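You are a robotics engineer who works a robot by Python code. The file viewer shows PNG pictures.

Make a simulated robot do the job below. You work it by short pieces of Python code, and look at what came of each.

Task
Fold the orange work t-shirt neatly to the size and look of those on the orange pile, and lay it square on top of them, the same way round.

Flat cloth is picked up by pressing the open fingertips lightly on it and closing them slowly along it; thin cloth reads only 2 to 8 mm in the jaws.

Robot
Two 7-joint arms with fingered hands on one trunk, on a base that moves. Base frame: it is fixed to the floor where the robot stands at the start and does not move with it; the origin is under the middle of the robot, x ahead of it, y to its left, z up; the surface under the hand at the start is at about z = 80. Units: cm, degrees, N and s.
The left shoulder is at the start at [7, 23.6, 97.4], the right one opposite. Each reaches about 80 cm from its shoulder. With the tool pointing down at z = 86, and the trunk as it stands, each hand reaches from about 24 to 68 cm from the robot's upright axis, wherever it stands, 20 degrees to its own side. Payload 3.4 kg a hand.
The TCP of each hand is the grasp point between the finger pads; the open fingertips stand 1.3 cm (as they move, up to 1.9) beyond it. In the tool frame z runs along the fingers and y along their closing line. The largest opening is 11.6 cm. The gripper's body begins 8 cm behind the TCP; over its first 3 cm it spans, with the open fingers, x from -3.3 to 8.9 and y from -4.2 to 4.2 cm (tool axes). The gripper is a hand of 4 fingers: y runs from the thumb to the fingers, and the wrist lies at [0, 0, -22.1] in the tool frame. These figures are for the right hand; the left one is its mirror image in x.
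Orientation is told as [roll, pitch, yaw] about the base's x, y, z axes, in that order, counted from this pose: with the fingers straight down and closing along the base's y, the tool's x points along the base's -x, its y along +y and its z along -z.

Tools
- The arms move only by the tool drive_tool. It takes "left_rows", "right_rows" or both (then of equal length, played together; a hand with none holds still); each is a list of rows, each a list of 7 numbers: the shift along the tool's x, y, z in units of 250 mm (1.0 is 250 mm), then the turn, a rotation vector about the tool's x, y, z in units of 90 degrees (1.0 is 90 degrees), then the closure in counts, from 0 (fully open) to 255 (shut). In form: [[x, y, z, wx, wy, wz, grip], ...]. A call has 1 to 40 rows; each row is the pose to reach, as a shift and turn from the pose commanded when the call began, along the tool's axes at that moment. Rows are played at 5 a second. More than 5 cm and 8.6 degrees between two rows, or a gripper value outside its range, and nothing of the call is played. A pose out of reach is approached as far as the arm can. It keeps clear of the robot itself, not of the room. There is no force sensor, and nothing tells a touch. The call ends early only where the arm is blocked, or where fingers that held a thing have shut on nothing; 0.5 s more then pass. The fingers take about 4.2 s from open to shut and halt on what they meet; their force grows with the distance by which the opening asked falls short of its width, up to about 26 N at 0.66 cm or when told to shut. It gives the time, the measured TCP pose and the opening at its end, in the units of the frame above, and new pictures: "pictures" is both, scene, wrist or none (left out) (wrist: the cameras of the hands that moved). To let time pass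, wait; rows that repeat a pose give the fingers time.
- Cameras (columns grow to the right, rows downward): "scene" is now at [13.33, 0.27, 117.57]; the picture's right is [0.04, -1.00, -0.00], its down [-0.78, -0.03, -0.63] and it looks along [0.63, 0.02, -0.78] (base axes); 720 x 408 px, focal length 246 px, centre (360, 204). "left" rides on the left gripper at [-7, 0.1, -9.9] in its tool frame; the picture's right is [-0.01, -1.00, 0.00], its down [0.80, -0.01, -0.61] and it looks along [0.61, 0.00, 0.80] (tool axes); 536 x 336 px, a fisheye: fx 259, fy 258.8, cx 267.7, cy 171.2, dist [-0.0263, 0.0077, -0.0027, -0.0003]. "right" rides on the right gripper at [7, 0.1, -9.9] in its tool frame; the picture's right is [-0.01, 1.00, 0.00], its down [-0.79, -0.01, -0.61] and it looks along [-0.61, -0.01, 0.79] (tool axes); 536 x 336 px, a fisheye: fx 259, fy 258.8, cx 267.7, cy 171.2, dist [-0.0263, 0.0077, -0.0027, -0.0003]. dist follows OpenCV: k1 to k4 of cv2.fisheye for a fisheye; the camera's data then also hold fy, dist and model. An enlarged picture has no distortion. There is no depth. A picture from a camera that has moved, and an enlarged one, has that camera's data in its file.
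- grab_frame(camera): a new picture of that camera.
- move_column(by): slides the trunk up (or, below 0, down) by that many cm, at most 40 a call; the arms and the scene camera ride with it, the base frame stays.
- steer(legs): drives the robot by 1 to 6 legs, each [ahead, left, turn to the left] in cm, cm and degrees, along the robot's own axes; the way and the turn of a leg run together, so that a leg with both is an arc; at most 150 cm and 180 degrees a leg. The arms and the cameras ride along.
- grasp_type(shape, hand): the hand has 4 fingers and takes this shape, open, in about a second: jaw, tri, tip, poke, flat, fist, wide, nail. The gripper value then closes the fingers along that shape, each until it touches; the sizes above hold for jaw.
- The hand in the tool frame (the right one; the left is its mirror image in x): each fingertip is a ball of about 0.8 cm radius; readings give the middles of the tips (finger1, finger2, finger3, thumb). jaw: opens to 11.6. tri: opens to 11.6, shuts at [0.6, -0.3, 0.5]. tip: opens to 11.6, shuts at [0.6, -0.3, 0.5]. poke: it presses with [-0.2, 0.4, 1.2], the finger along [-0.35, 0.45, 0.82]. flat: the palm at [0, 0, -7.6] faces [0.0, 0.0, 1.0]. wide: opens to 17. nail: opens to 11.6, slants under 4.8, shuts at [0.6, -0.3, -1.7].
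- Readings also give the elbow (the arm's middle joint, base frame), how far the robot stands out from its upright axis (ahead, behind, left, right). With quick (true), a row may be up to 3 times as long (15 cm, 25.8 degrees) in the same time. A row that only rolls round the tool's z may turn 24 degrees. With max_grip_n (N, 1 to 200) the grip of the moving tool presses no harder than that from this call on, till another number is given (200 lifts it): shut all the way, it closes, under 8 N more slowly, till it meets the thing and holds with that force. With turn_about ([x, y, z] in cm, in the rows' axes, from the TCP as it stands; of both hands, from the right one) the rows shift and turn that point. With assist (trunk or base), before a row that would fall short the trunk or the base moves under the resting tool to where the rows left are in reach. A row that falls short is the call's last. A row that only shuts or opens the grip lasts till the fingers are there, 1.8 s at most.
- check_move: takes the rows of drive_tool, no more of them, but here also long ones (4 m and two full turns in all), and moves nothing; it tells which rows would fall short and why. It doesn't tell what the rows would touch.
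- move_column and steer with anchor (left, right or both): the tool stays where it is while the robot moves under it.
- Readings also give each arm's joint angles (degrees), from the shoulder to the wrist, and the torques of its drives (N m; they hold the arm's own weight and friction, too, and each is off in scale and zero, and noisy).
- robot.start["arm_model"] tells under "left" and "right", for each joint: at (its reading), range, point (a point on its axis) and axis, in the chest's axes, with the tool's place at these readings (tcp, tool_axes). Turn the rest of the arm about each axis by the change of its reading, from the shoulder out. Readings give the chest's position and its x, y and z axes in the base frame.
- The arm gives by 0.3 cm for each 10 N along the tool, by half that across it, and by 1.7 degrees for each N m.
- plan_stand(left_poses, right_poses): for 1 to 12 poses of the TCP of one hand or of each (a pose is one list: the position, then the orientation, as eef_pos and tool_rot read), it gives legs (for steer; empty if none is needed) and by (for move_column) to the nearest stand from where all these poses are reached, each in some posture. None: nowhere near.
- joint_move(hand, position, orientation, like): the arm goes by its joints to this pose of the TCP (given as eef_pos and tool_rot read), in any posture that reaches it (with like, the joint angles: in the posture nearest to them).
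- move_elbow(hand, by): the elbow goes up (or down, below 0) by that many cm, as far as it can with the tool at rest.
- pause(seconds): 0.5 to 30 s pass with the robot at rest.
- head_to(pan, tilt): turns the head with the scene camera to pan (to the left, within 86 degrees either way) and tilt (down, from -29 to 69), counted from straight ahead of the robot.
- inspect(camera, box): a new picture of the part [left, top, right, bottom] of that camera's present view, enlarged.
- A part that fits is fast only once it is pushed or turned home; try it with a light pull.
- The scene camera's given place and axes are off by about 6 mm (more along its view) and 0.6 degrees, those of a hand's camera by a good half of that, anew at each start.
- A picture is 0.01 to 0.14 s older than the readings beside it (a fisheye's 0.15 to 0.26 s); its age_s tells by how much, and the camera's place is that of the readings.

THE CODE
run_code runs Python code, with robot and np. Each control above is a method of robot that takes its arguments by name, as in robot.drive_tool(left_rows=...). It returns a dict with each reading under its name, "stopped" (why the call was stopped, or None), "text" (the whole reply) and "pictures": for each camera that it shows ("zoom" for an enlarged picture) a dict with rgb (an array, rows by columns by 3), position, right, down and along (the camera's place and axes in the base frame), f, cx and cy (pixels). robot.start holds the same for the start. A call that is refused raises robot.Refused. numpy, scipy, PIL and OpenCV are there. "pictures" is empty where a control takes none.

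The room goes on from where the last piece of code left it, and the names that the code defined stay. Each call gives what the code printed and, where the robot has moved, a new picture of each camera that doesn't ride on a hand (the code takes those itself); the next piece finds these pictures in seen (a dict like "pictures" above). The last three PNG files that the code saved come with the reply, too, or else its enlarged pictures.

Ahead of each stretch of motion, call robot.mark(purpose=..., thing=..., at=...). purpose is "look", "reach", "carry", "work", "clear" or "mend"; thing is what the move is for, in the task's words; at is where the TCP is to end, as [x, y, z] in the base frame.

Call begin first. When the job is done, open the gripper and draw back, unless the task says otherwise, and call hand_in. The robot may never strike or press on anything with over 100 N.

Request:
begin()

```text
The code runs in /workdir/runs/start0.
clock: 0.0
left_eef_pos: [51.07, 17.0, 107.77]
left_tool_rot: [-0.1, 0.0, -0.1]
left_grip_width: 11.59
left_shape: jaw
left_fingertips: [[-1.89, 6.57, 0.57], [1.86, 6.64, 0.48], [1.92, -6.64, 0.49], [-1.93, -6.57, 0.5]]
left_joint angles: [145.4, 11.0, -136.9, 48.8, -31.8, 107.3, -66.7]
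left_joint torques: [12.7, 0.61, 1.4, -4.15, -0.06, -0.05, 0.01]
left_elbow: [24.2, 26.9, 118.6]
right_eef_pos: [51.64, -23.96, 109.12]
right_tool_rot: [0.0, 0.1, 0.0]
right_grip_width: 11.59
right_shape: jaw
right_fingertips: [[1.84, 6.56, 0.5], [-1.92, 6.54, 0.48], [-1.9, -6.59, 0.45], [1.94, -6.57, 0.51]]
right_joint angles: [140.0, 19.2, -124.5, 42.7, -48.0, 115.2, 108.4]
right_joint torques: [12.18, -1.14, 2.51, -3.2, -0.13, -0.04, -0.11]
right_elbow: [25.3, -30.3, 116.8]
trunk travel left (down, up): [-48.1, 45.9]
robot x, y, heading: [-0.31, 0.32, -0.1]
stands out: [61.0, 26.0, 34.0, 38.0]
chest position: [0.29, -0.02, 97.41]
chest axes: [[1.0, 0.0, -0.003], [0.0, 1.0, 0.0002], [0.003, -0.0002, 1.0]]
head pan, tilt: [2.1, 50.9]
at 0 s; pictures: scene
```

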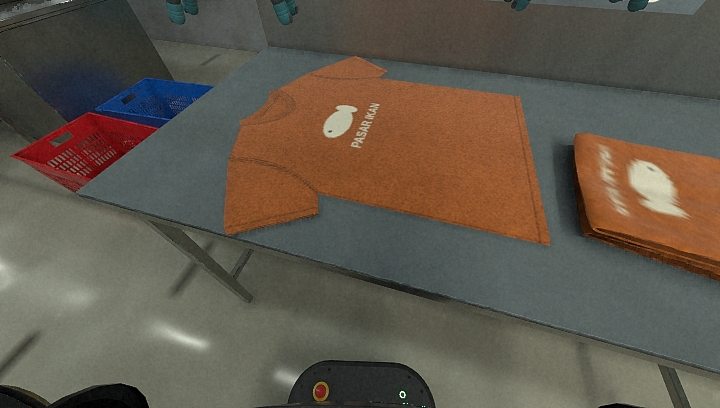

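```python
print(robot.start.keys())
for k,v in robot.start.items():
    if k not in('pictures','text'): print(k,v)
p=robot.start['pictures']
for k,v in p.items(): print(k,{a:b for a,b in v.items() if a!='rgb'})
from PIL import Image
import cv2
def save(rgb,name,s=1):
    im=Image.fromarray(np.asarray(rgb).astype(np.uint8))
    if s!=1: im=im.resize((int(im.width*s),int(im.height*s)),Image.LANCZOS)
    im.save(name)
a=robot.inspect(camera='scene',box=[200,30,580,260])
save(a['pictures']['zoom']['rgb'],'z1.png')
print(a['text'])
b=robot.inspect(camera='scene',box=[540,110,720,300])
save(b['pictures']['zoom']['rgb'],'z2.png')
l=robot.grab_frame(camera='left');r=robot.grab_frame(camera='right')
save(np.vstack([l['pictures']['left']['rgb'],r['pictures']['right']['rgb']]),'w.png',1.5)
```

```text
dict_keys(['stopped', 'text', 'clock', 'left_eef_pos', 'left_tool_rot', 'left_grip_width', 'left_shape', 'left_fingertips', 'left_joint angles', 'left_joint torques', 'left_elbow', 'right_eef_pos', 'right_tool_rot', 'right_grip_width', 'right_shape', 'right_fingertips', 'right_joint angles', 'right_joint torques', 'right_elbow', 'trunk travel left (down, up)', 'robot x, y, heading', 'stands out', 'chest position', 'chest axes', 'head pan, tilt', 'pictures', 'arm_model'])
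stopped None
clock 0.0
left_eef_pos [51.07, 17.0, 107.77]
left_tool_rot [-0.1, 0.0, -0.1]
left_grip_width 11.59
left_shape jaw
left_fingertips [[-1.89, 6.57, 0.57], [1.86, 6.64, 0.48], [1.92, -6.64, 0.49], [-1.93, -6.57, 0.5]]
left_joint angles [145.4, 11.0, -136.9, 48.8, -31.8, 107.3, -66.7]
left_joint torques [12.7, 0.61, 1.4, -4.15, -0.06, -0.05, 0.01]
left_elbow [24.2, 26.9, 118.6]
right_eef_pos [51.64, -23.96, 109.12]
right_tool_rot [0.0, 0.1, 0.0]
right_grip_width 11.59
right_shape jaw
right_fingertips [[1.84, 6.56, 0.5], [-1.92, 6.54, 0.48], [-1.9, -6.59, 0.45], [1.94, -6.57, 0.51]]
right_joint angles [140.0, 19.2, -124.5, 42.7, -48.0, 115.2, 108.4]
right_joint torques [12.18, -1.14, 2.51, -3.2, -0.13, -0.04, -0.11]
right_elbow [25.3, -30.3, 116.8]
trunk travel left (down, up) [-48.1, 45.9]
robot x, y, heading [-0.31, 0.32, -0.1]
stands out [61.0, 26.0, 34.0, 38.0]
chest position [0.29, -0.02, 97.41]
chest axes [[1.0, 0.0, -0.003], [0.0, 1.0, 0.0002], [0.003, -0.0002, 1.0]]
head pan, tilt [2.1, 50.9]
arm_model {'left': {'at': [145.39, 10.98, -136.89, 48.84, -31.8, 107.25, -66.68], 'range': [[-66.0, 170.0], [-23.0, 147.0], [-147.0, 147.0], [2.0, 144.0], [-164.0, 164.0], [-115.0, 115.0], [-172.0, 172.0]], 'point': [[6.71, 16.94, 0.03], [6.71, 23.63, 0.02], [11.26, 25.2, 6.67], [23.83, 26.93, 21.29], [32.24, 24.92, 26.56], [50.28, 17.08, 32.81], [50.32, 17.08, 27.31]], 'axis': [[0.0, -1.0, 0.0002], [-0.8247, 0.0001, 0.5655], [-0.5552, -0.1907, -0.8096], [0.4849, 0.7166, -0.5014], [-0.8742, 0.3795, -0.303], [0.398, 0.9174, 0.001], [-0.0066, 0.0018, 1.0]], 'slides': [False, False, False, False, False, False, False], 'tcp': [50.43, 17.05, 10.67], 'tool_axes': [[-1.0, 0.0023, -0.0066], [0.0023, 1.0, -0.0017], [0.0066, -0.0018, -1.0]]}, 'right': {'at': [140.01, 19.15, -124.47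, 42.67, -48.04, 115.17, 108.41], 'range': [[-66.0, 170.0], [-23.0, 147.0], [-147.0, 147.0], [2.0, 144.0], [-164.0, 164.0], [-115.0, 115.0], [-172.0, 172.0]], 'point': [[6.71, -16.9, 0.03], [6.71, -23.59, 0.03], [11.67, -26.28, 5.99], [25.0, -30.32, 19.44], [33.21, -29.81, 25.34], [50.9, -23.9, 34.18], [50.92, -23.9, 28.68]], 'axis': [[0.0, -1.0, 0.0002], [0.768, -0.0002, -0.6404], [0.605, -0.3279, 0.7256], [-0.5143, 0.5348, 0.6704], [0.8568, 0.2868, 0.4286], [-0.3164, 0.9486, -0.0021], [0.0041, -0.0008, -1.0]], 'slides': [False, False, False, False, False, False, False], 'tcp': [50.99, -23.91, 12.04], 'tool_axes': [[-1.0, -0.0008, -0.0041], [-0.0007, 1.0, -0.0008], [0.0041, -0.0008, -1.0]]}}
scene {'position': array([ 13.33,   0.27, 117.57]), 'right': array([ 3.710e-02, -9.993e-01, -3.000e-04]), 'down': array([-0.7773, -0.0287, -0.6285]), 'along': array([ 0.628 ,  0.0236, -0.7778]), 'f': 245.5, 'cx': 360.0, 'cy': 204.0, 'age_s': 0.123}
right {'position': array([ 44.61, -23.86, 118.93]), 'right': array([ 7.8e-03,  1.0e+00, -8.0e-04]), 'down': array([ 0.7955, -0.0057,  0.6059]), 'along': array([ 0.6058, -0.0054, -0.7955]), 'f': 259.0, 'cx': 267.7, 'cy': 171.2, 'fy': 258.8, 'dist': array([-0.0263,  0.0077, -0.0027, -0.0003]), 'model': 'fisheye', 'age_s': 0.182}
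left {'position': array([ 58.04,  17.14, 117.63]), 'right': array([ 0.007 , -1.    ,  0.0018]), 'down': array([-0.7958, -0.0045,  0.6054]), 'along': array([-0.6054, -0.0056, -0.7959]), 'f': 259.0, 'cx': 267.7, 'cy': 171.2, 'fy': 258.8, 'dist': array([-0.0263,  0.0077, -0.0027, -0.0003]), 'model': 'fisheye', 'age_s': 0.187}
1.77 times; it has an f, cx and cy of its own
at 0 s; pictures: z1.png, z2.png, w.png
```

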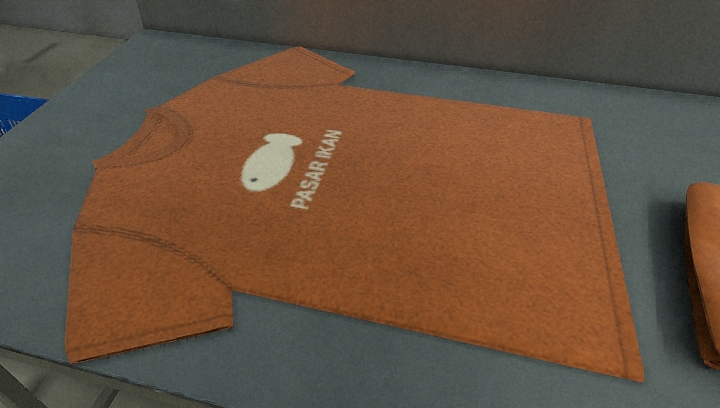

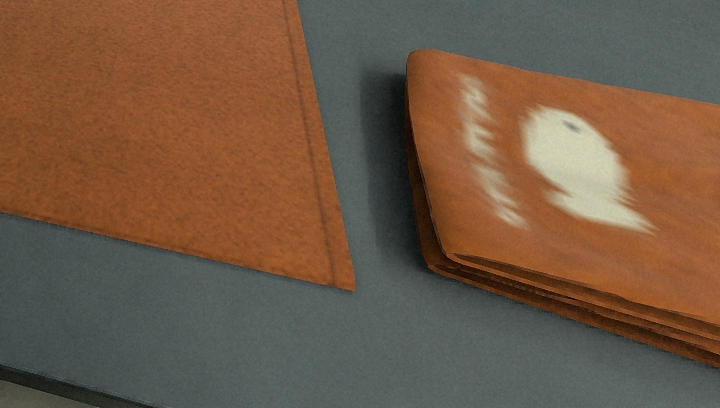

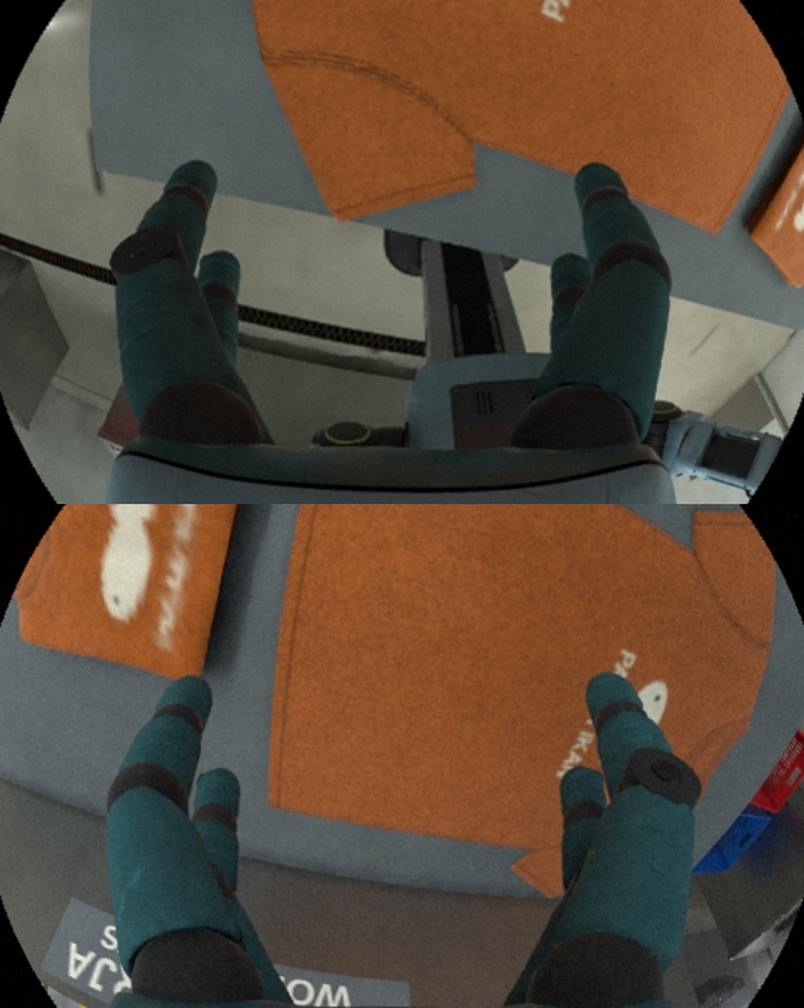

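```python
S0=robot.start['pictures']['scene']
robot.mark(purpose='look',thing='orange pile',at=[51.6,-24,109])
h=robot.head_to(pan=-42,tilt=45)
print(h['text'])
S1=h['pictures']['scene']
print({a:b for a,b in S1.items() if a!='rgb'})
```

```text
clock: 1.5
left_eef_pos: [51.06, 16.97, 107.8]
left_tool_rot: [-0.1, 0.0, -0.1]
left_grip_width: 11.59
left_shape: jaw
left_fingertips: [[-1.89, 6.57, 0.57], [1.86, 6.64, 0.48], [1.92, -6.64, 0.49], [-1.93, -6.57, 0.5]]
left_joint angles: [145.3, 10.9, -136.9, 48.7, -31.8, 107.4, -66.7]
left_joint torques: [12.73, 0.7, 1.34, -3.94, -0.06, -0.05, 0.01]
left_elbow: [24.2, 26.9, 118.6]
right_eef_pos: [51.65, -24.0, 109.14]
right_tool_rot: [0.0, 0.2, 0.1]
right_grip_width: 11.59
right_shape: jaw
right_fingertips: [[1.84, 6.56, 0.5], [-1.92, 6.54, 0.48], [-1.9, -6.59, 0.45], [1.94, -6.57, 0.51]]
right_joint angles: [139.9, 19.1, -124.5, 42.4, -48.1, 115.3, 108.3]
right_joint torques: [12.36, -0.74, 2.81, -3.18, -0.12, -0.05, -0.11]
right_elbow: [25.4, -30.3, 116.7]
trunk travel left (down, up): [-48.1, 45.9]
robot x, y, heading: [-0.31, 0.32, -0.1]
stands out: [61.0, 26.0, 34.0, 38.0]
chest position: [0.29, -0.03, 97.41]
chest axes: [[1.0, 0.0, -0.003], [0.0, 1.0, 0.0003], [0.003, -0.0003, 1.0]]
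head pan, tilt: [-42.1, 45.0]
{'position': array([ 11.7 ,  -5.75, 118.41]), 'right': array([-0.6699, -0.7425,  0.0018]), 'down': array([-0.5275,  0.4742, -0.7049]), 'along': array([ 0.5225, -0.4731, -0.7093]), 'f': 245.5, 'cx': 360.0, 'cy': 204.0, 'age_s': 0.104}
at 2 s; pictures: scene
```

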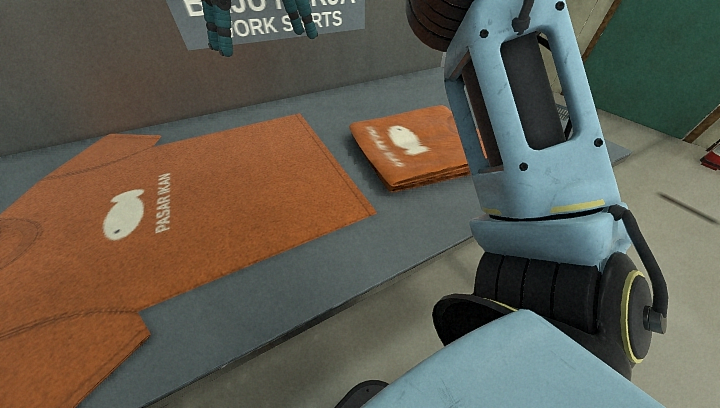

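```python
def ray(c,u,v):
    u=np.asarray(u,float);v=np.asarray(v,float)
    x=(u-c['cx'])/c['f']; y=(v-c['cy'])/c.get('fy',c['f'])
    if c.get('model')=='fisheye':
        rd=np.hypot(x,y); th=rd.copy() if isinstance(rd,np.ndarray) else rd
        k=c['dist']
        for _ in range(15):
            th=rd/(1+k[0]*th**2+k[1]*th**4+k[2]*th**6+k[3]*th**8)
        s=np.sin(th)/np.maximum(rd,1e-9); x=x*s;y=y*s;z=np.cos(th)
    else: z=np.ones_like(x)
    d=np.multiply.outer(x,c['right'])+np.multiply.outer(y,c['down'])+np.multiply.outer(z,c['along'])
    return d/np.linalg.norm(d,axis=-1,keepdims=True)
def onz(c,u,v,z):
    d=ray(c,u,v); t=(z-c['position'][2])/d[...,2]
    return c['position']+d*t[...,None]
def proj(c,P):
    P=np.asarray(P,float)-c['position']
    x=P@c['right'];y=P@c['down'];z=P@c['along']
    if c.get('model')=='fisheye':
        r=np.hypot(x,y);th=np.arctan2(r,z);k=c['dist']
        rd=th*(1+k[0]*th**2+k[1]*th**4+k[2]*th**6+k[3]*th**8)
        u=c['cx']+c['f']*rd*x/np.maximum(r,1e-9);v=c['cy']+c['fy']*rd*y/np.maximum(r,1e-9)
        bad=th>1.3
    else:
        u=c['cx']+c['f']*x/z;v=c['cy']+c['f']*y/z; bad=z<=0
    return np.where(bad,-1e4,u),np.where(bad,-1e4,v)
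def ortho(c,z,xr=(15,105),yr=(-95,65),s=7,grid=True):
    # picture: up=+x, right=-y
    xs=xr[1]-np.arange(int((xr[1]-xr[0])*s))/s; ys=yr[1]-np.arange(int((yr[1]-yr[0])*s))/s
    X,Y=np.meshgrid(xs,ys,indexing='ij')
    u,v=proj(c,np.stack([X,Y,np.full_like(X,z)],-1))
    im=cv2.remap(np.ascontiguousarray(c['rgb']).astype(np.uint8),u.astype(np.float32),v.astype(np.float32),cv2.INTER_CUBIC)
    if grid:
        ov=im.copy()
        for x in range(int(np.ceil(xr[0]/10)*10),int(xr[1])+1,10):
            r=int(round((xr[1]-x)*s)); cv2.line(ov,(0,r),(im.shape[1],r),(255,255,255),1)
        for y in range(int(np.ceil(yr[0]/10)*10),int(yr[1])+1,10):
            cc=int(round((yr[1]-y)*s)); cv2.line(ov,(cc,0),(cc,im.shape[0]),(255,255,255),1)
        im=cv2.addWeighted(ov,0.25,im,0.75,0)
        for x in range(int(np.ceil(xr[0]/10)*10),int(xr[1])+1,10):
            cv2.putText(im,str(x),(2,int((xr[1]-x)*s)-2),cv2.FONT_HERSHEY_SIMPLEX,0.4,(255,255,0),1)
        for y in range(int(np.ceil(yr[0]/10)*10),int(yr[1])+1,10):
            cv2.putText(im,str(y),(int((yr[1]-y)*s)+2,12),cv2.FONT_HERSHEY_SIMPLEX,0.4,(255,255,0),1)
    return im
z=robot.inspect(camera='scene',box=[335,90,495,200]); Z1=z['pictures']['zoom']
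save(Z1['rgb'],'z1.png',1.5)
L0=robot.grab_frame(camera='left')['pictures']['left'];R0=robot.grab_frame(camera='right')['pictures']['right']
save(np.vstack([ortho(S0,80),ortho(S1,80)]),'o1.png')
save(np.vstack([ortho(L0,80),ortho(R0,80)]),'o2.png')
```

```text
at 2 s; pictures: z1.png, o1.png, o2.png
```

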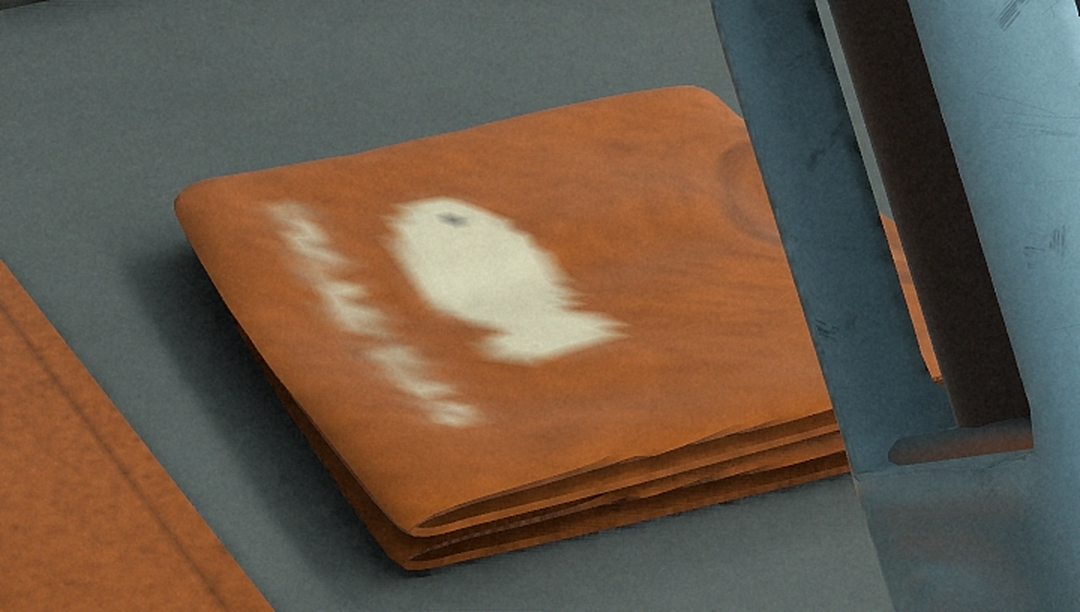

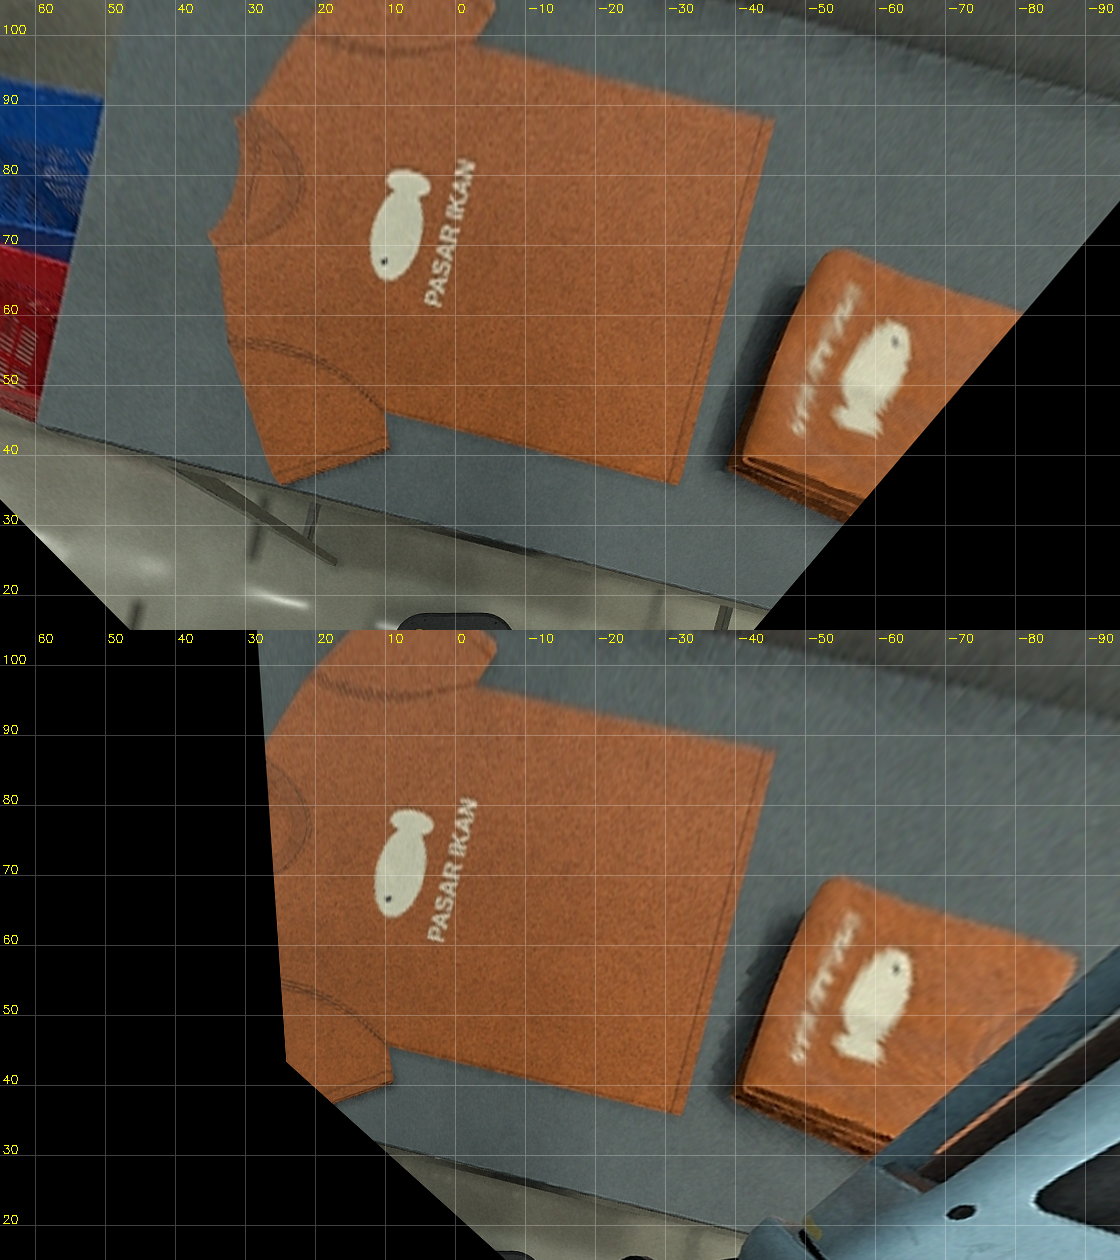

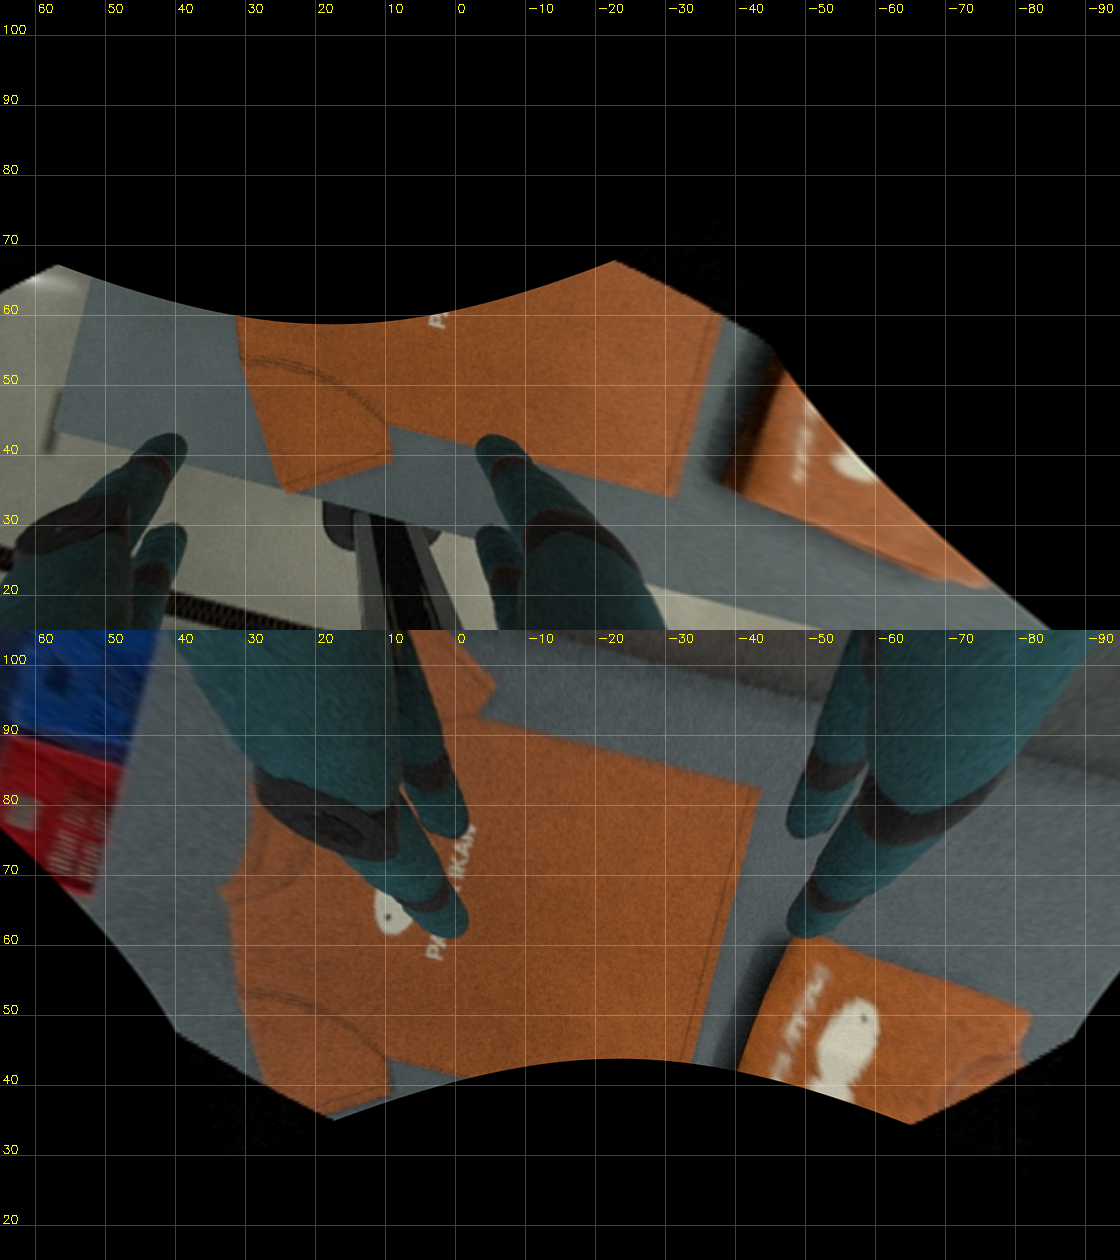

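```python
Z0=a['pictures']['zoom']; Z0b=b['pictures']['zoom']
def zoom(cam,box): return robot.inspect(camera=cam,box=box)['pictures']['zoom']
ZL=zoom('left',[130,0,536,230]); ZR=zoom('right',[130,0,536,300]); ZR2=zoom('right',[0,0,240,230])
save(ZL['rgb'],'z1.png',1.6);save(ZR['rgb'],'z2.png',1.6);save(ZR2['rgb'],'z3.png',1.6)
for c in (ZL,ZR,ZR2): print(c['rgb'].shape,{a:b for a,b in c.items() if a!='rgb'})
```

```text
(536, 536, 3) {'position': array([ 58.03,  17.11, 117.66]), 'right': array([ 0.0069, -1.    ,  0.0015]), 'down': array([-0.7952, -0.0046,  0.6063]), 'along': array([-0.6062, -0.0054, -0.7952]), 'f': 186.3, 'cx': 136.2, 'cy': 399.4, 'age_s': 0.202}
(536, 536, 3) {'position': array([ 44.63, -23.9 , 118.96]), 'right': array([ 7.7e-03,  1.0e+00, -6.0e-04]), 'down': array([ 0.7962, -0.0058,  0.6049]), 'along': array([ 0.6049, -0.0051, -0.7962]), 'f': 125.0, 'cx': 267.8, 'cy': 267.8, 'age_s': 0.196}
(536, 536, 3) {'position': array([ 44.63, -23.9 , 118.96]), 'right': array([ 7.7e-03,  1.0e+00, -6.0e-04]), 'down': array([ 0.7962, -0.0058,  0.6049]), 'along': array([ 0.6049, -0.0051, -0.7962]), 'f': 210.0, 'cx': 450.3, 'cy': 450.3, 'age_s': 0.196}
at 2 s; pictures: z1.png, z2.png, z3.png
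```

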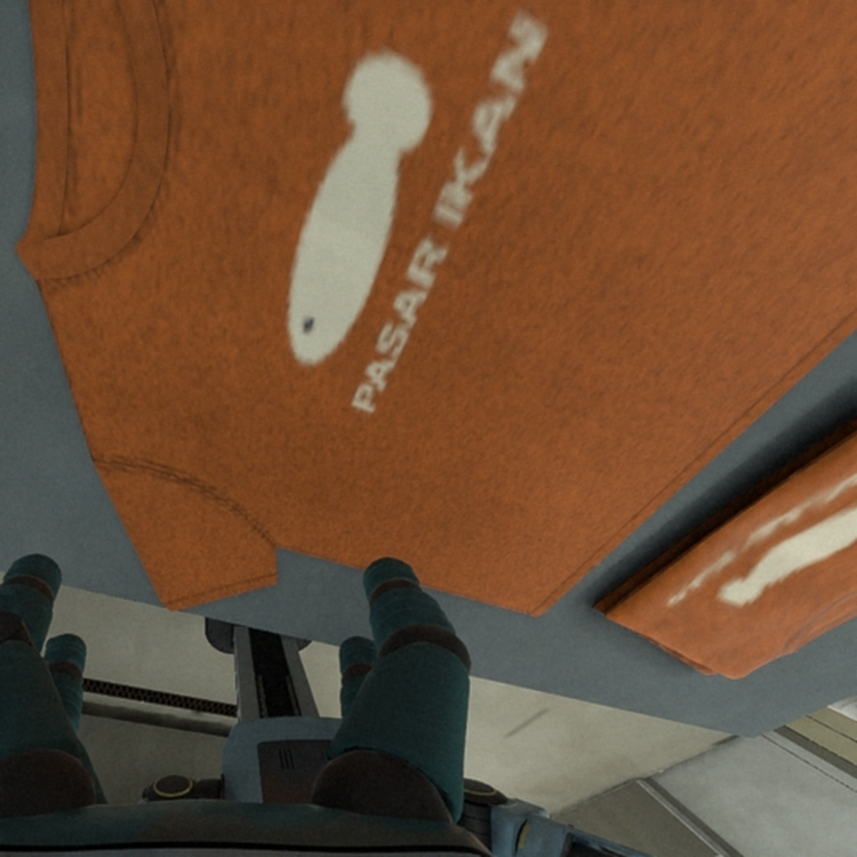

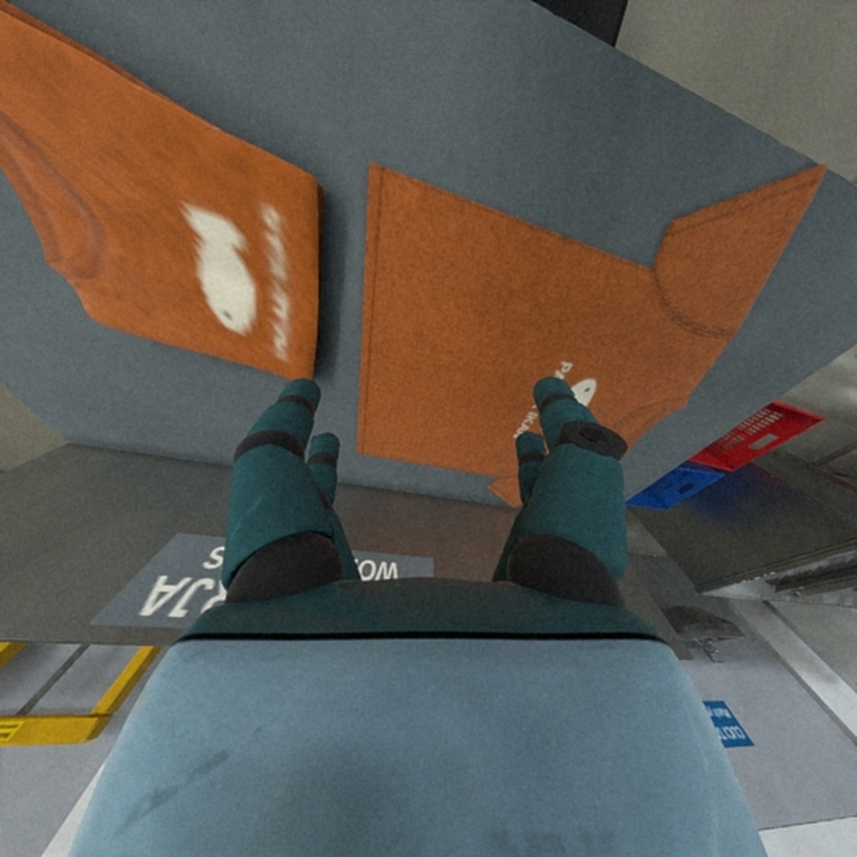

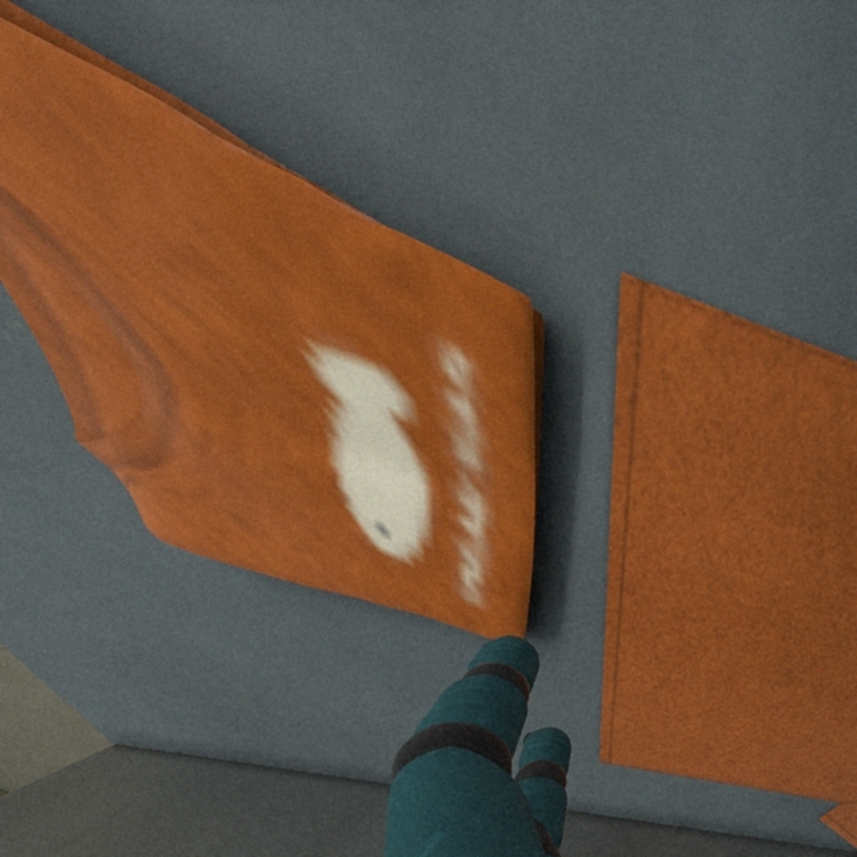

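```python
from scipy.optimize import least_squares
from scipy.spatial.transform import Rotation as Rot
obs=[]
def add(c,mount,d,s=1,sig=1.0):
    for k,(u,v) in d.items(): obs.append((c,mount,k,u/s,v/s,sig))
add(Z0,'s',dict(A=(644,381),B=(591,117),C=(68,362),D=(233,325),E=(232,290),F=(254,180),G=(92,162),H=(355,73),I=(339,85),J=(299,46)),1,1.2)
add(S1,'s',dict(A=(375,213),B=(301,114),D=(150,335),E=(140,311),F=(108,231),H=(161,136),J=(110,134)))
add(ZL,'l',dict(A=(538,615),C=(172,610),D=(277,581),E=(277,547),F=(308,324),G=(16,248)),1.6)
add(ZR,'r',dict(A=(370,163),B=(358,453),C=(826,164),D=(672,219),E=(651,268),F=(586,391),G=(686,407),H=(488,487)),1.6)
add(ZR2,'r',dict(A=(622,271),B=(600,762),H=(820,817)),1.6)
names=sorted({o[2] for o in obs})
def corr(c,e):
    M=np.stack([c['right'],c['down'],c['along']],1)
    M2=M@Rot.from_rotvec(np.radians(e[3:])).as_matrix()
    d=dict(c);d['position']=c['position']+M@e[:3];d['right'],d['down'],d['along']=M2.T
    return d
def unpack(x): return x[0],dict(s=x[1:7],l=x[7:13],r=x[13:19]),{n:x[19+2*i:21+2*i] for i,n in enumerate(names)}
def res(x):
    z,E,P=unpack(x);r=[]
    for c,m,k,u,v,sg in obs:
        uu,vv=proj(corr(c,E[m]),[*P[k],z]); r+=[(uu-u)/sg,(vv-v)/sg]
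    r+=list(E['s']/np.array([.35,.35,.6,.4,.4,.4]))+list(E['l']/np.array([.2,.2,.3,.25,.25,.25]))+list(E['r']/np.array([.2,.2,.3,.25,.25,.25]))
    return np.array(r,float)
x0=np.zeros(19+2*len(names));x0[0]=81
for i,n in enumerate(names):
    o=[o for o in obs if o[2]==n][0]; x0[19+2*i:21+2*i]=onz(o[0],o[3],o[4],81)[:2]
s=least_squares(res,x0); zc,E,P=unpack(s.x)
cov=np.linalg.inv(s.jac.T@s.jac)
print(zc,np.sqrt(cov[0,0]),{k:v.round(2) for k,v in E.items()},{k:v.round(1) for k,v in P.items()},s.fun.round(1))
```

```text
80.65363848404942 0.2697421230932038 {'s': array([ 0.17,  0.44,  0.51, -0.86,  0.11,  0.36]), 'l': array([-0.03,  0.19, -0.26, -0.22, -0.02, -0.01]), 'r': array([-0.  ,  0.04,  0.26, -0.17,  0.12,  0.05])} {'A': array([ 34. , -30.7]), 'B': array([ 81.9, -43.2]), 'C': array([34.6, 23.9]), 'D': array([39.2,  8.6]), 'E': array([44.1,  9.1]), 'F': array([64.1,  9.5]), 'G': array([68., 33.]), 'H': array([96.6, -6. ]), 'I': array([92.1, -3.1]), 'J': array([108.3,   4.6])} [ 0.3  0.1 -0.4  0.7  0.8 -0.5 -0.3  1.1  1.6  0.1 -2.6 -0.6 -0.2 -1.3
 -0.   0.5  0.  -0.   0.5  0.5  1.  -0.1 -1.5 -0.9 -0.9 -0.1 -2.7  0.
  5.   1.2 -0.4  0.1 -0.6 -0.4 -0.5  0.4 -0.8  0.5  1.   1.1  1.5  0.8
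 -1.3 -1.2  0.3  0.   0.2 -0.7 -1.1 -0.1  0.7 -0.1 -0.9  0.9 -0.4 -0.6
  1.4 -0.5  0.3 -1.  -0.4 -0.4  0.4  0.9 -0.6 -0.4 -0.3  0.5  0.5  1.3
  0.8 -2.1  0.3  0.9 -0.2  0.9 -0.9 -0.9 -0.1 -0.  -0.   0.2  0.9 -0.7
  0.5  0.2]
at 2 s; pictures: none, as the robot has not moved
```

```python
ECAM={'scene':E['s'].copy(),'left':E['l'].copy(),'right':E['r'].copy()}
TH=np.radians(-14.3)
NV=np.array([np.cos(TH),np.sin(TH),0]);UV=np.array([-np.sin(TH),np.cos(TH),0]);ZV=np.array([0,0,1.])
RT=np.stack([NV,UV,ZV],1)  # table->base
def T2B(p): return np.asarray(p,float)@RT.T
def B2T(p): return np.asarray(p,float)@RT
def tc(c,name):
    d=corr(c,ECAM[name])
    for k in('position','right','down','along'): d[k]=B2T(d[k])
    return d
for k,v in P.items(): print(k,B2T([*v,0]).round(1))
kw=dict(xr=(20,115),yr=(-85,80),s=7)
save(np.vstack([ortho(tc(S0,'scene'),80.6,**kw),ortho(tc(ZR,'right'),80.6,**kw)]),'o1.png')
# pile triangulation
def tri(lst):
    A=np.zeros((3,3));b=np.zeros(3)
    for c,u,v in lst:
        d=ray(c,u,v);M=np.eye(3)-np.outer(d,d);A+=M;b+=M@c['position']
    p=np.linalg.solve(A,b)
    return p.round(2),[np.round(np.array(proj(c,p))-[u,v],1) for c,u,v in lst]
cZ1=tc(Z1,'scene');cR2=tc(ZR2,'right');cZ0b=tc(Z0b,'scene');cL=tc(ZL,'left')
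print('eye',tri([(cZ1,452/1.5,219/1.5),(cR2,382/1.6,529/1.6),(cZ0b,572,126)]))
print('near top corner',tri([(cZ1,415/1.5,528/1.5),(cR2,528/1.6,297/1.6),(cZ0b,447,255),(cL,607/1.6,612/1.6)]))
print('far collar corner',tri([(cZ1,700/1.5,87/1.5),(cR2,155/1.6,535/1.6)]))
ZR3=zoom('right',[0,0,170,130])
save(ZR3['rgb'],'z3.png',1.6)
kw=dict(xr=(25,85),yr=(-75,-15),s=10)
save(np.hstack([ortho(cZ1,84,**kw),ortho(cR2,84,**kw)]),'o2.png')
```

```text
A [ 40.6 -21.3   0. ]
B [ 90.1 -21.7   0. ]
C [27.6 31.7  0. ]
D [35.8 18.   0. ]
E [40.4 19.7  0. ]
F [59.8 25.   0. ]
G [57.8 48.8  0. ]
H [95.1 18.   0. ]
I [90.  19.8  0. ]
J [103.8  31.2   0. ]
eye (array([ 61.3 , -40.72,  83.9 ]), [array([-0.5,  0.1]), array([0.4, 0.2]), array([1.5, 0.2])])
near top corner (array([ 43.95, -27.08,  82.95]), [array([-3.3,  2.7]), array([-0.8,  3.1]), array([2.2, 0.1]), array([-0.8,  1.1])])
far collar corner (array([ 66.85, -61.3 ,  83.84]), [array([-0.4,  0.4]), array([-0.7, -0.1])])
at 2 s; pictures: o1.png, z3.png, o2.png
```

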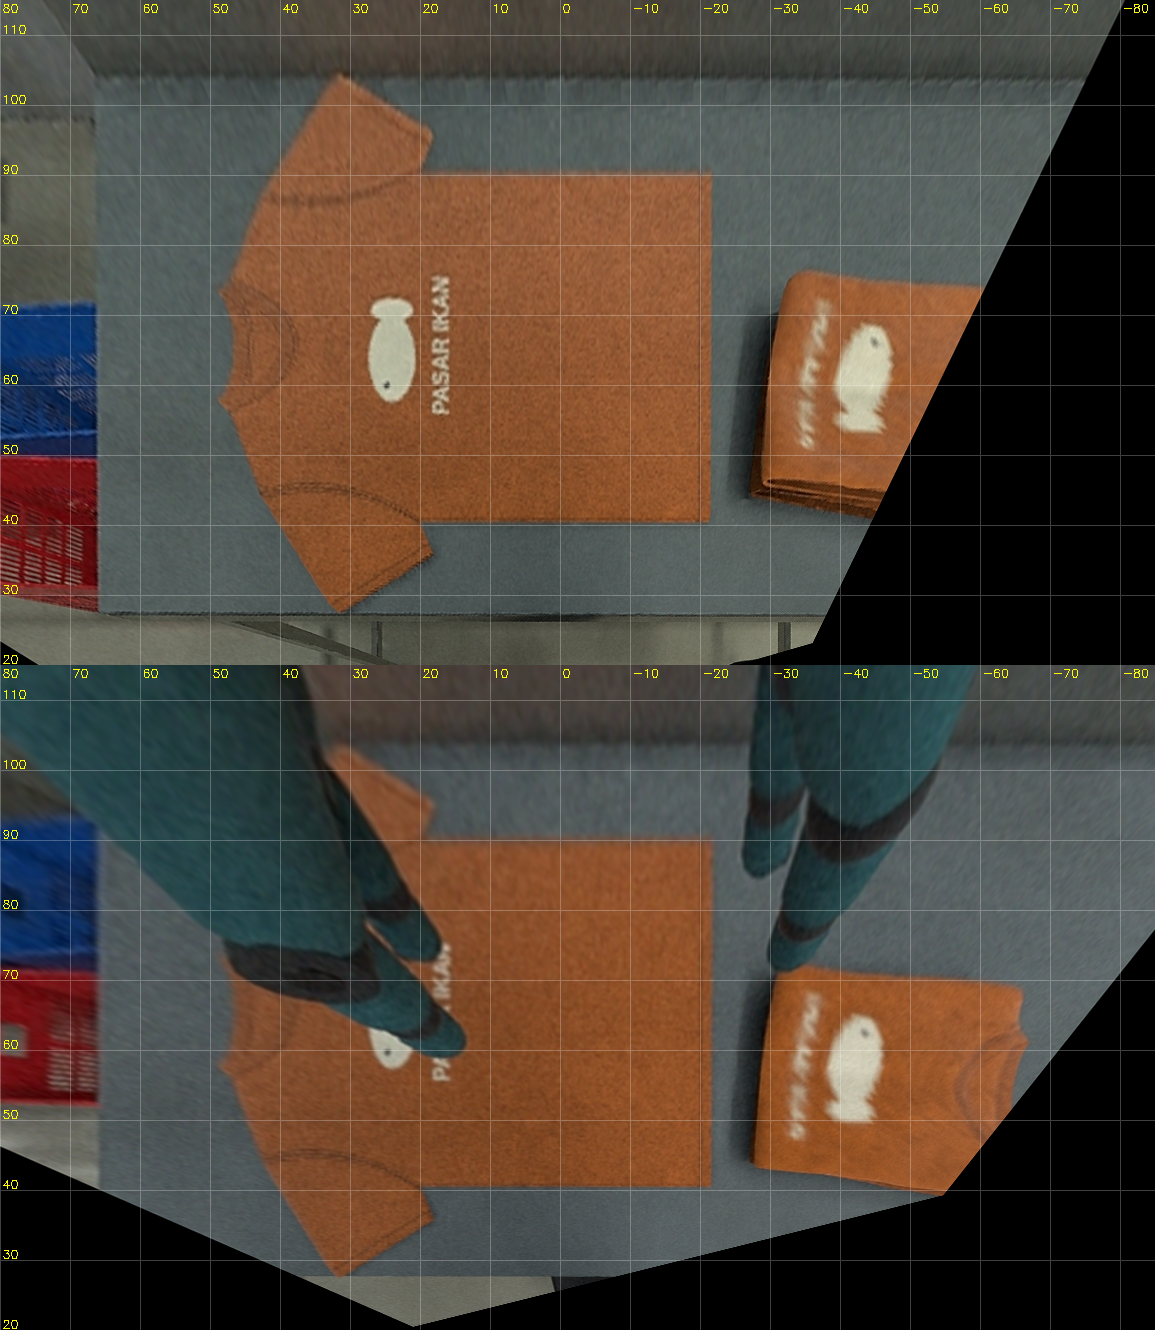

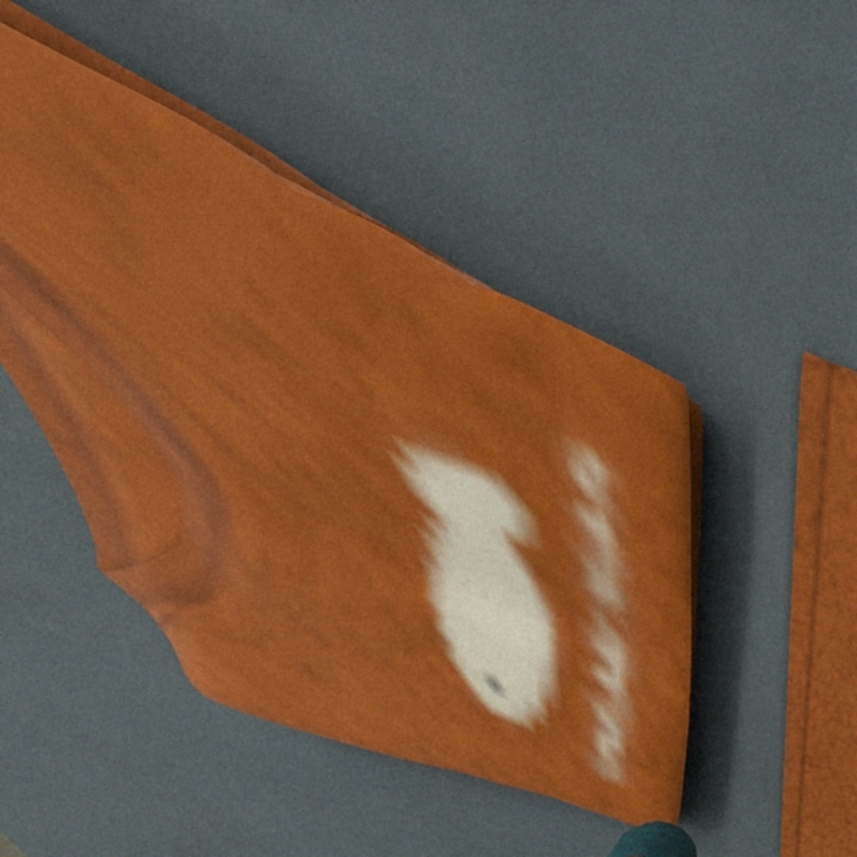

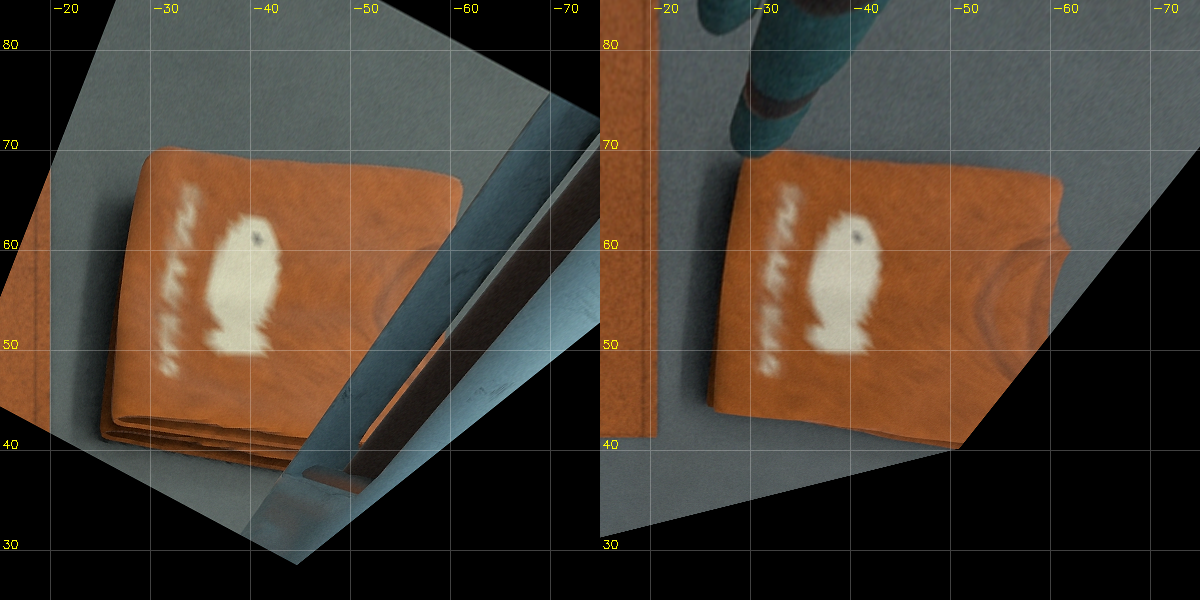

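```python
ZL2=zoom('left',[200,120,420,336])
save(ZL2['rgb'],'z1.png',1.6)
cS0=tc(S0,'scene')
for nm,(u,v) in dict(footL=(250,300),legL2a=(234,277),legL2b=(250,250),legR=(680,407),basefront=(362,361),baseL=(290,400),baseR=(435,400)).items():
    print(nm,[onz(cS0,u,v,z).round(1) for z in (0,20,40)])
im=S0['rgb'][190:408,100:460]
save(np.clip(im*1.5,0,255),'z2.png',3)
zz=zoom('scene',[120,280,440,408]); save(np.clip(zz['rgb']*1.5,0,255),'z3.png',1.3)
```

```text
footL [array([32.4, 62.4,  0. ]), array([29.1, 52.3, 20. ]), array([25.7, 42.2, 40. ])]
legL2a [array([40., 76.,  0.]), array([35.4, 63.5, 20. ]), array([30.7, 51.1, 40. ])]
legL2b [array([55.2, 76.4, -0. ]), array([47.9, 63.9, 20. ]), array([40.7, 51.4, 40. ])]
legR [array([  42.3, -109.7,    0. ]), array([ 37.3, -90.4,  20. ]), array([ 32.2, -71. ,  40. ])]
basefront [array([23.8,  6. ,  0. ]), array([21.9,  5.6, 20. ]), array([20.1,  5.1, 40. ])]
baseL [array([ 4.5, 28.4,  0. ]), array([ 6. , 24.2, 20. ]), array([ 7.4, 19.9, 40. ])]
baseR [array([ 19.5, -23.4,   0. ]), array([ 18.4, -18.8,  20. ]), array([ 17.2, -14.2,  40. ])]
at 2 s; pictures: z1.png, z2.png, z3.png
```

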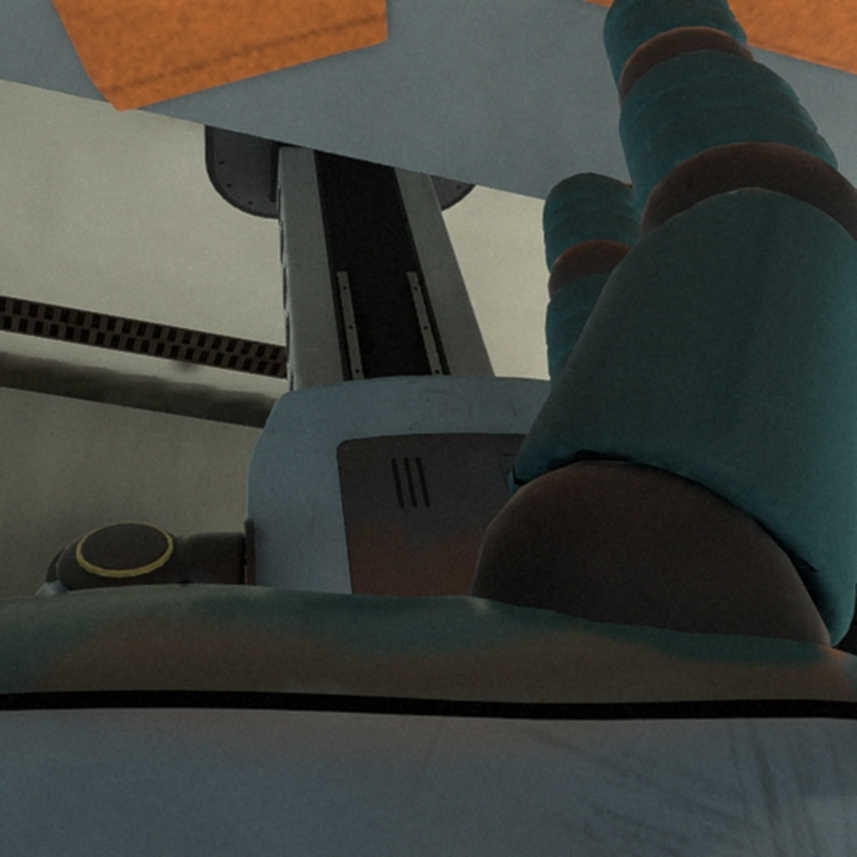

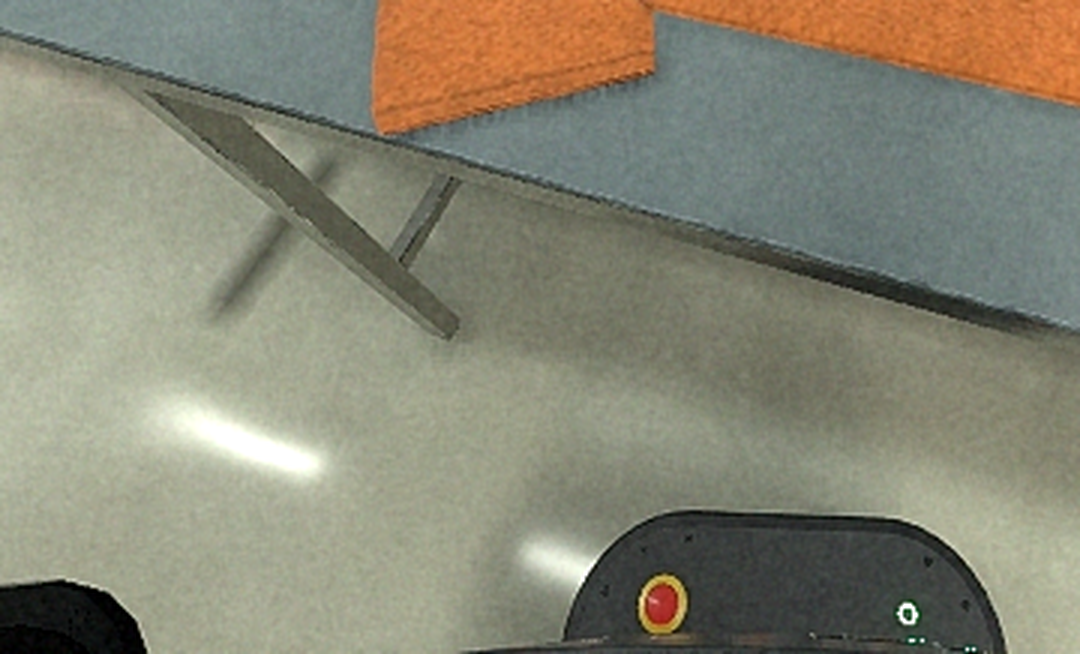

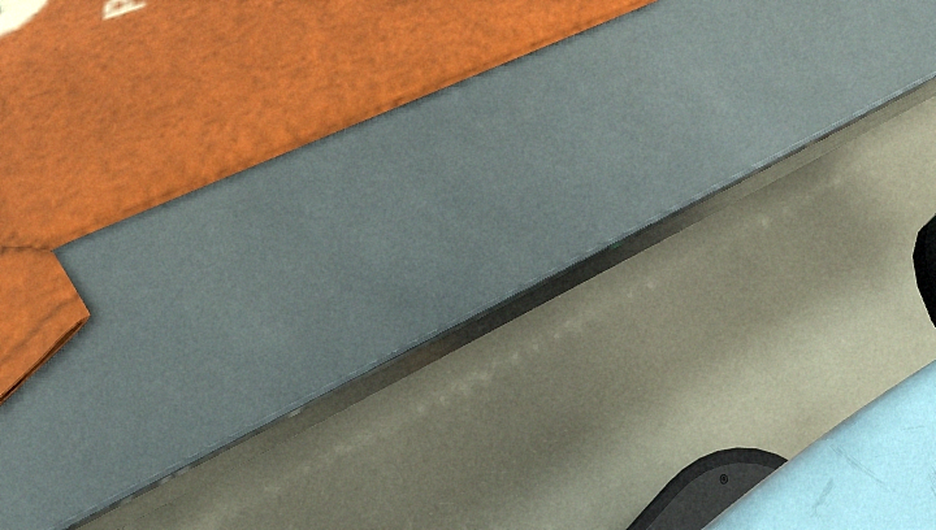

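```python
def ony(c,u,v,y):
    d=ray(c,u,v);t=(y-c['position'][1])/d[1];return (c['position']+d*t).round(1)
cl=corr(ZL2,ECAM['left'])
print('rail centre',ony(cl,394/1.6,373/1.6,0),ony(cl,378/1.6,272/1.6,0),ony(cl,357/1.6,160/1.6,0))
def onx(c,u,v,x):
    d=ray(c,u,v);t=(x-c['position'][0])/d[0];return (c['position']+d*t).round(1)
for x in (10,13,16): print(x,'chest bottom',onx(cl,420/1.6,377/1.6,x),onx(cl,285/1.6,392/1.6,x),'side',onx(cl,248/1.6,500/1.6,x),'plate',onx(cl,338/1.6,442/1.6,x))
zz=zoom('left',[250,215,400,315]); save(np.clip(zz['rgb']*1.6,0,255),'z1.png',1.6); ZL3=zz
AM=robot.start['arm_model']
def fk(hand,q):
    m=AM[hand];R=np.eye(3);t=np.zeros(3);pts=[]
    for i in range(7):
        p=np.array(m['point'][i]);ax=np.array(m['axis'][i])
        pts.append(R@p+t)
        Ri=Rot.from_rotvec(ax*np.radians(q[i]-m['at'][i])).as_matrix()
        t=R@(p-Ri@p)+t;R=R@Ri
    return R@np.array(m['tcp'])+t,R@np.array(m['tool_axes']).T,np.array(pts)
for hnd in('left','right'):
    p,R,pts=fk(hnd,AM[hnd]['at']);print(p,R.round(3),np.linalg.norm(pts[3]-pts[1]),np.linalg.norm(pts[5]-pts[3]))
```

```text
rail centre [-7.2  0.  66.9] [-5.1  0.  53.7] [-3.8  0.  32.8]
10 chest bottom [10.   2.5 80.7] [10.  13.2 82.2] side [10.  16.1 90.9] plate [10.   9.6 86.5]
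13 chest bottom [13.   3.4 83. ] [13.  13.4 84.4] side [13.  16.2 92.6] plate [13.  10.1 88.5]
16 chest bottom [16.   4.4 85.4] [16.  13.7 86.6] side [16.  16.3 94.3] plate [16.  10.5 90.4]
[50.43 17.05 10.67] [[-1.     0.002  0.007]
 [ 0.002  1.    -0.002]
 [-0.007 -0.002 -1.   ]] 27.50267805141892 30.485002870263934
[ 50.99 -23.91  12.04] [[-1.    -0.001  0.004]
 [-0.001  1.    -0.001]
 [-0.004 -0.001 -1.   ]] 27.505728494260975 30.484323840295357
at 2 s; pictures: z1.png
```

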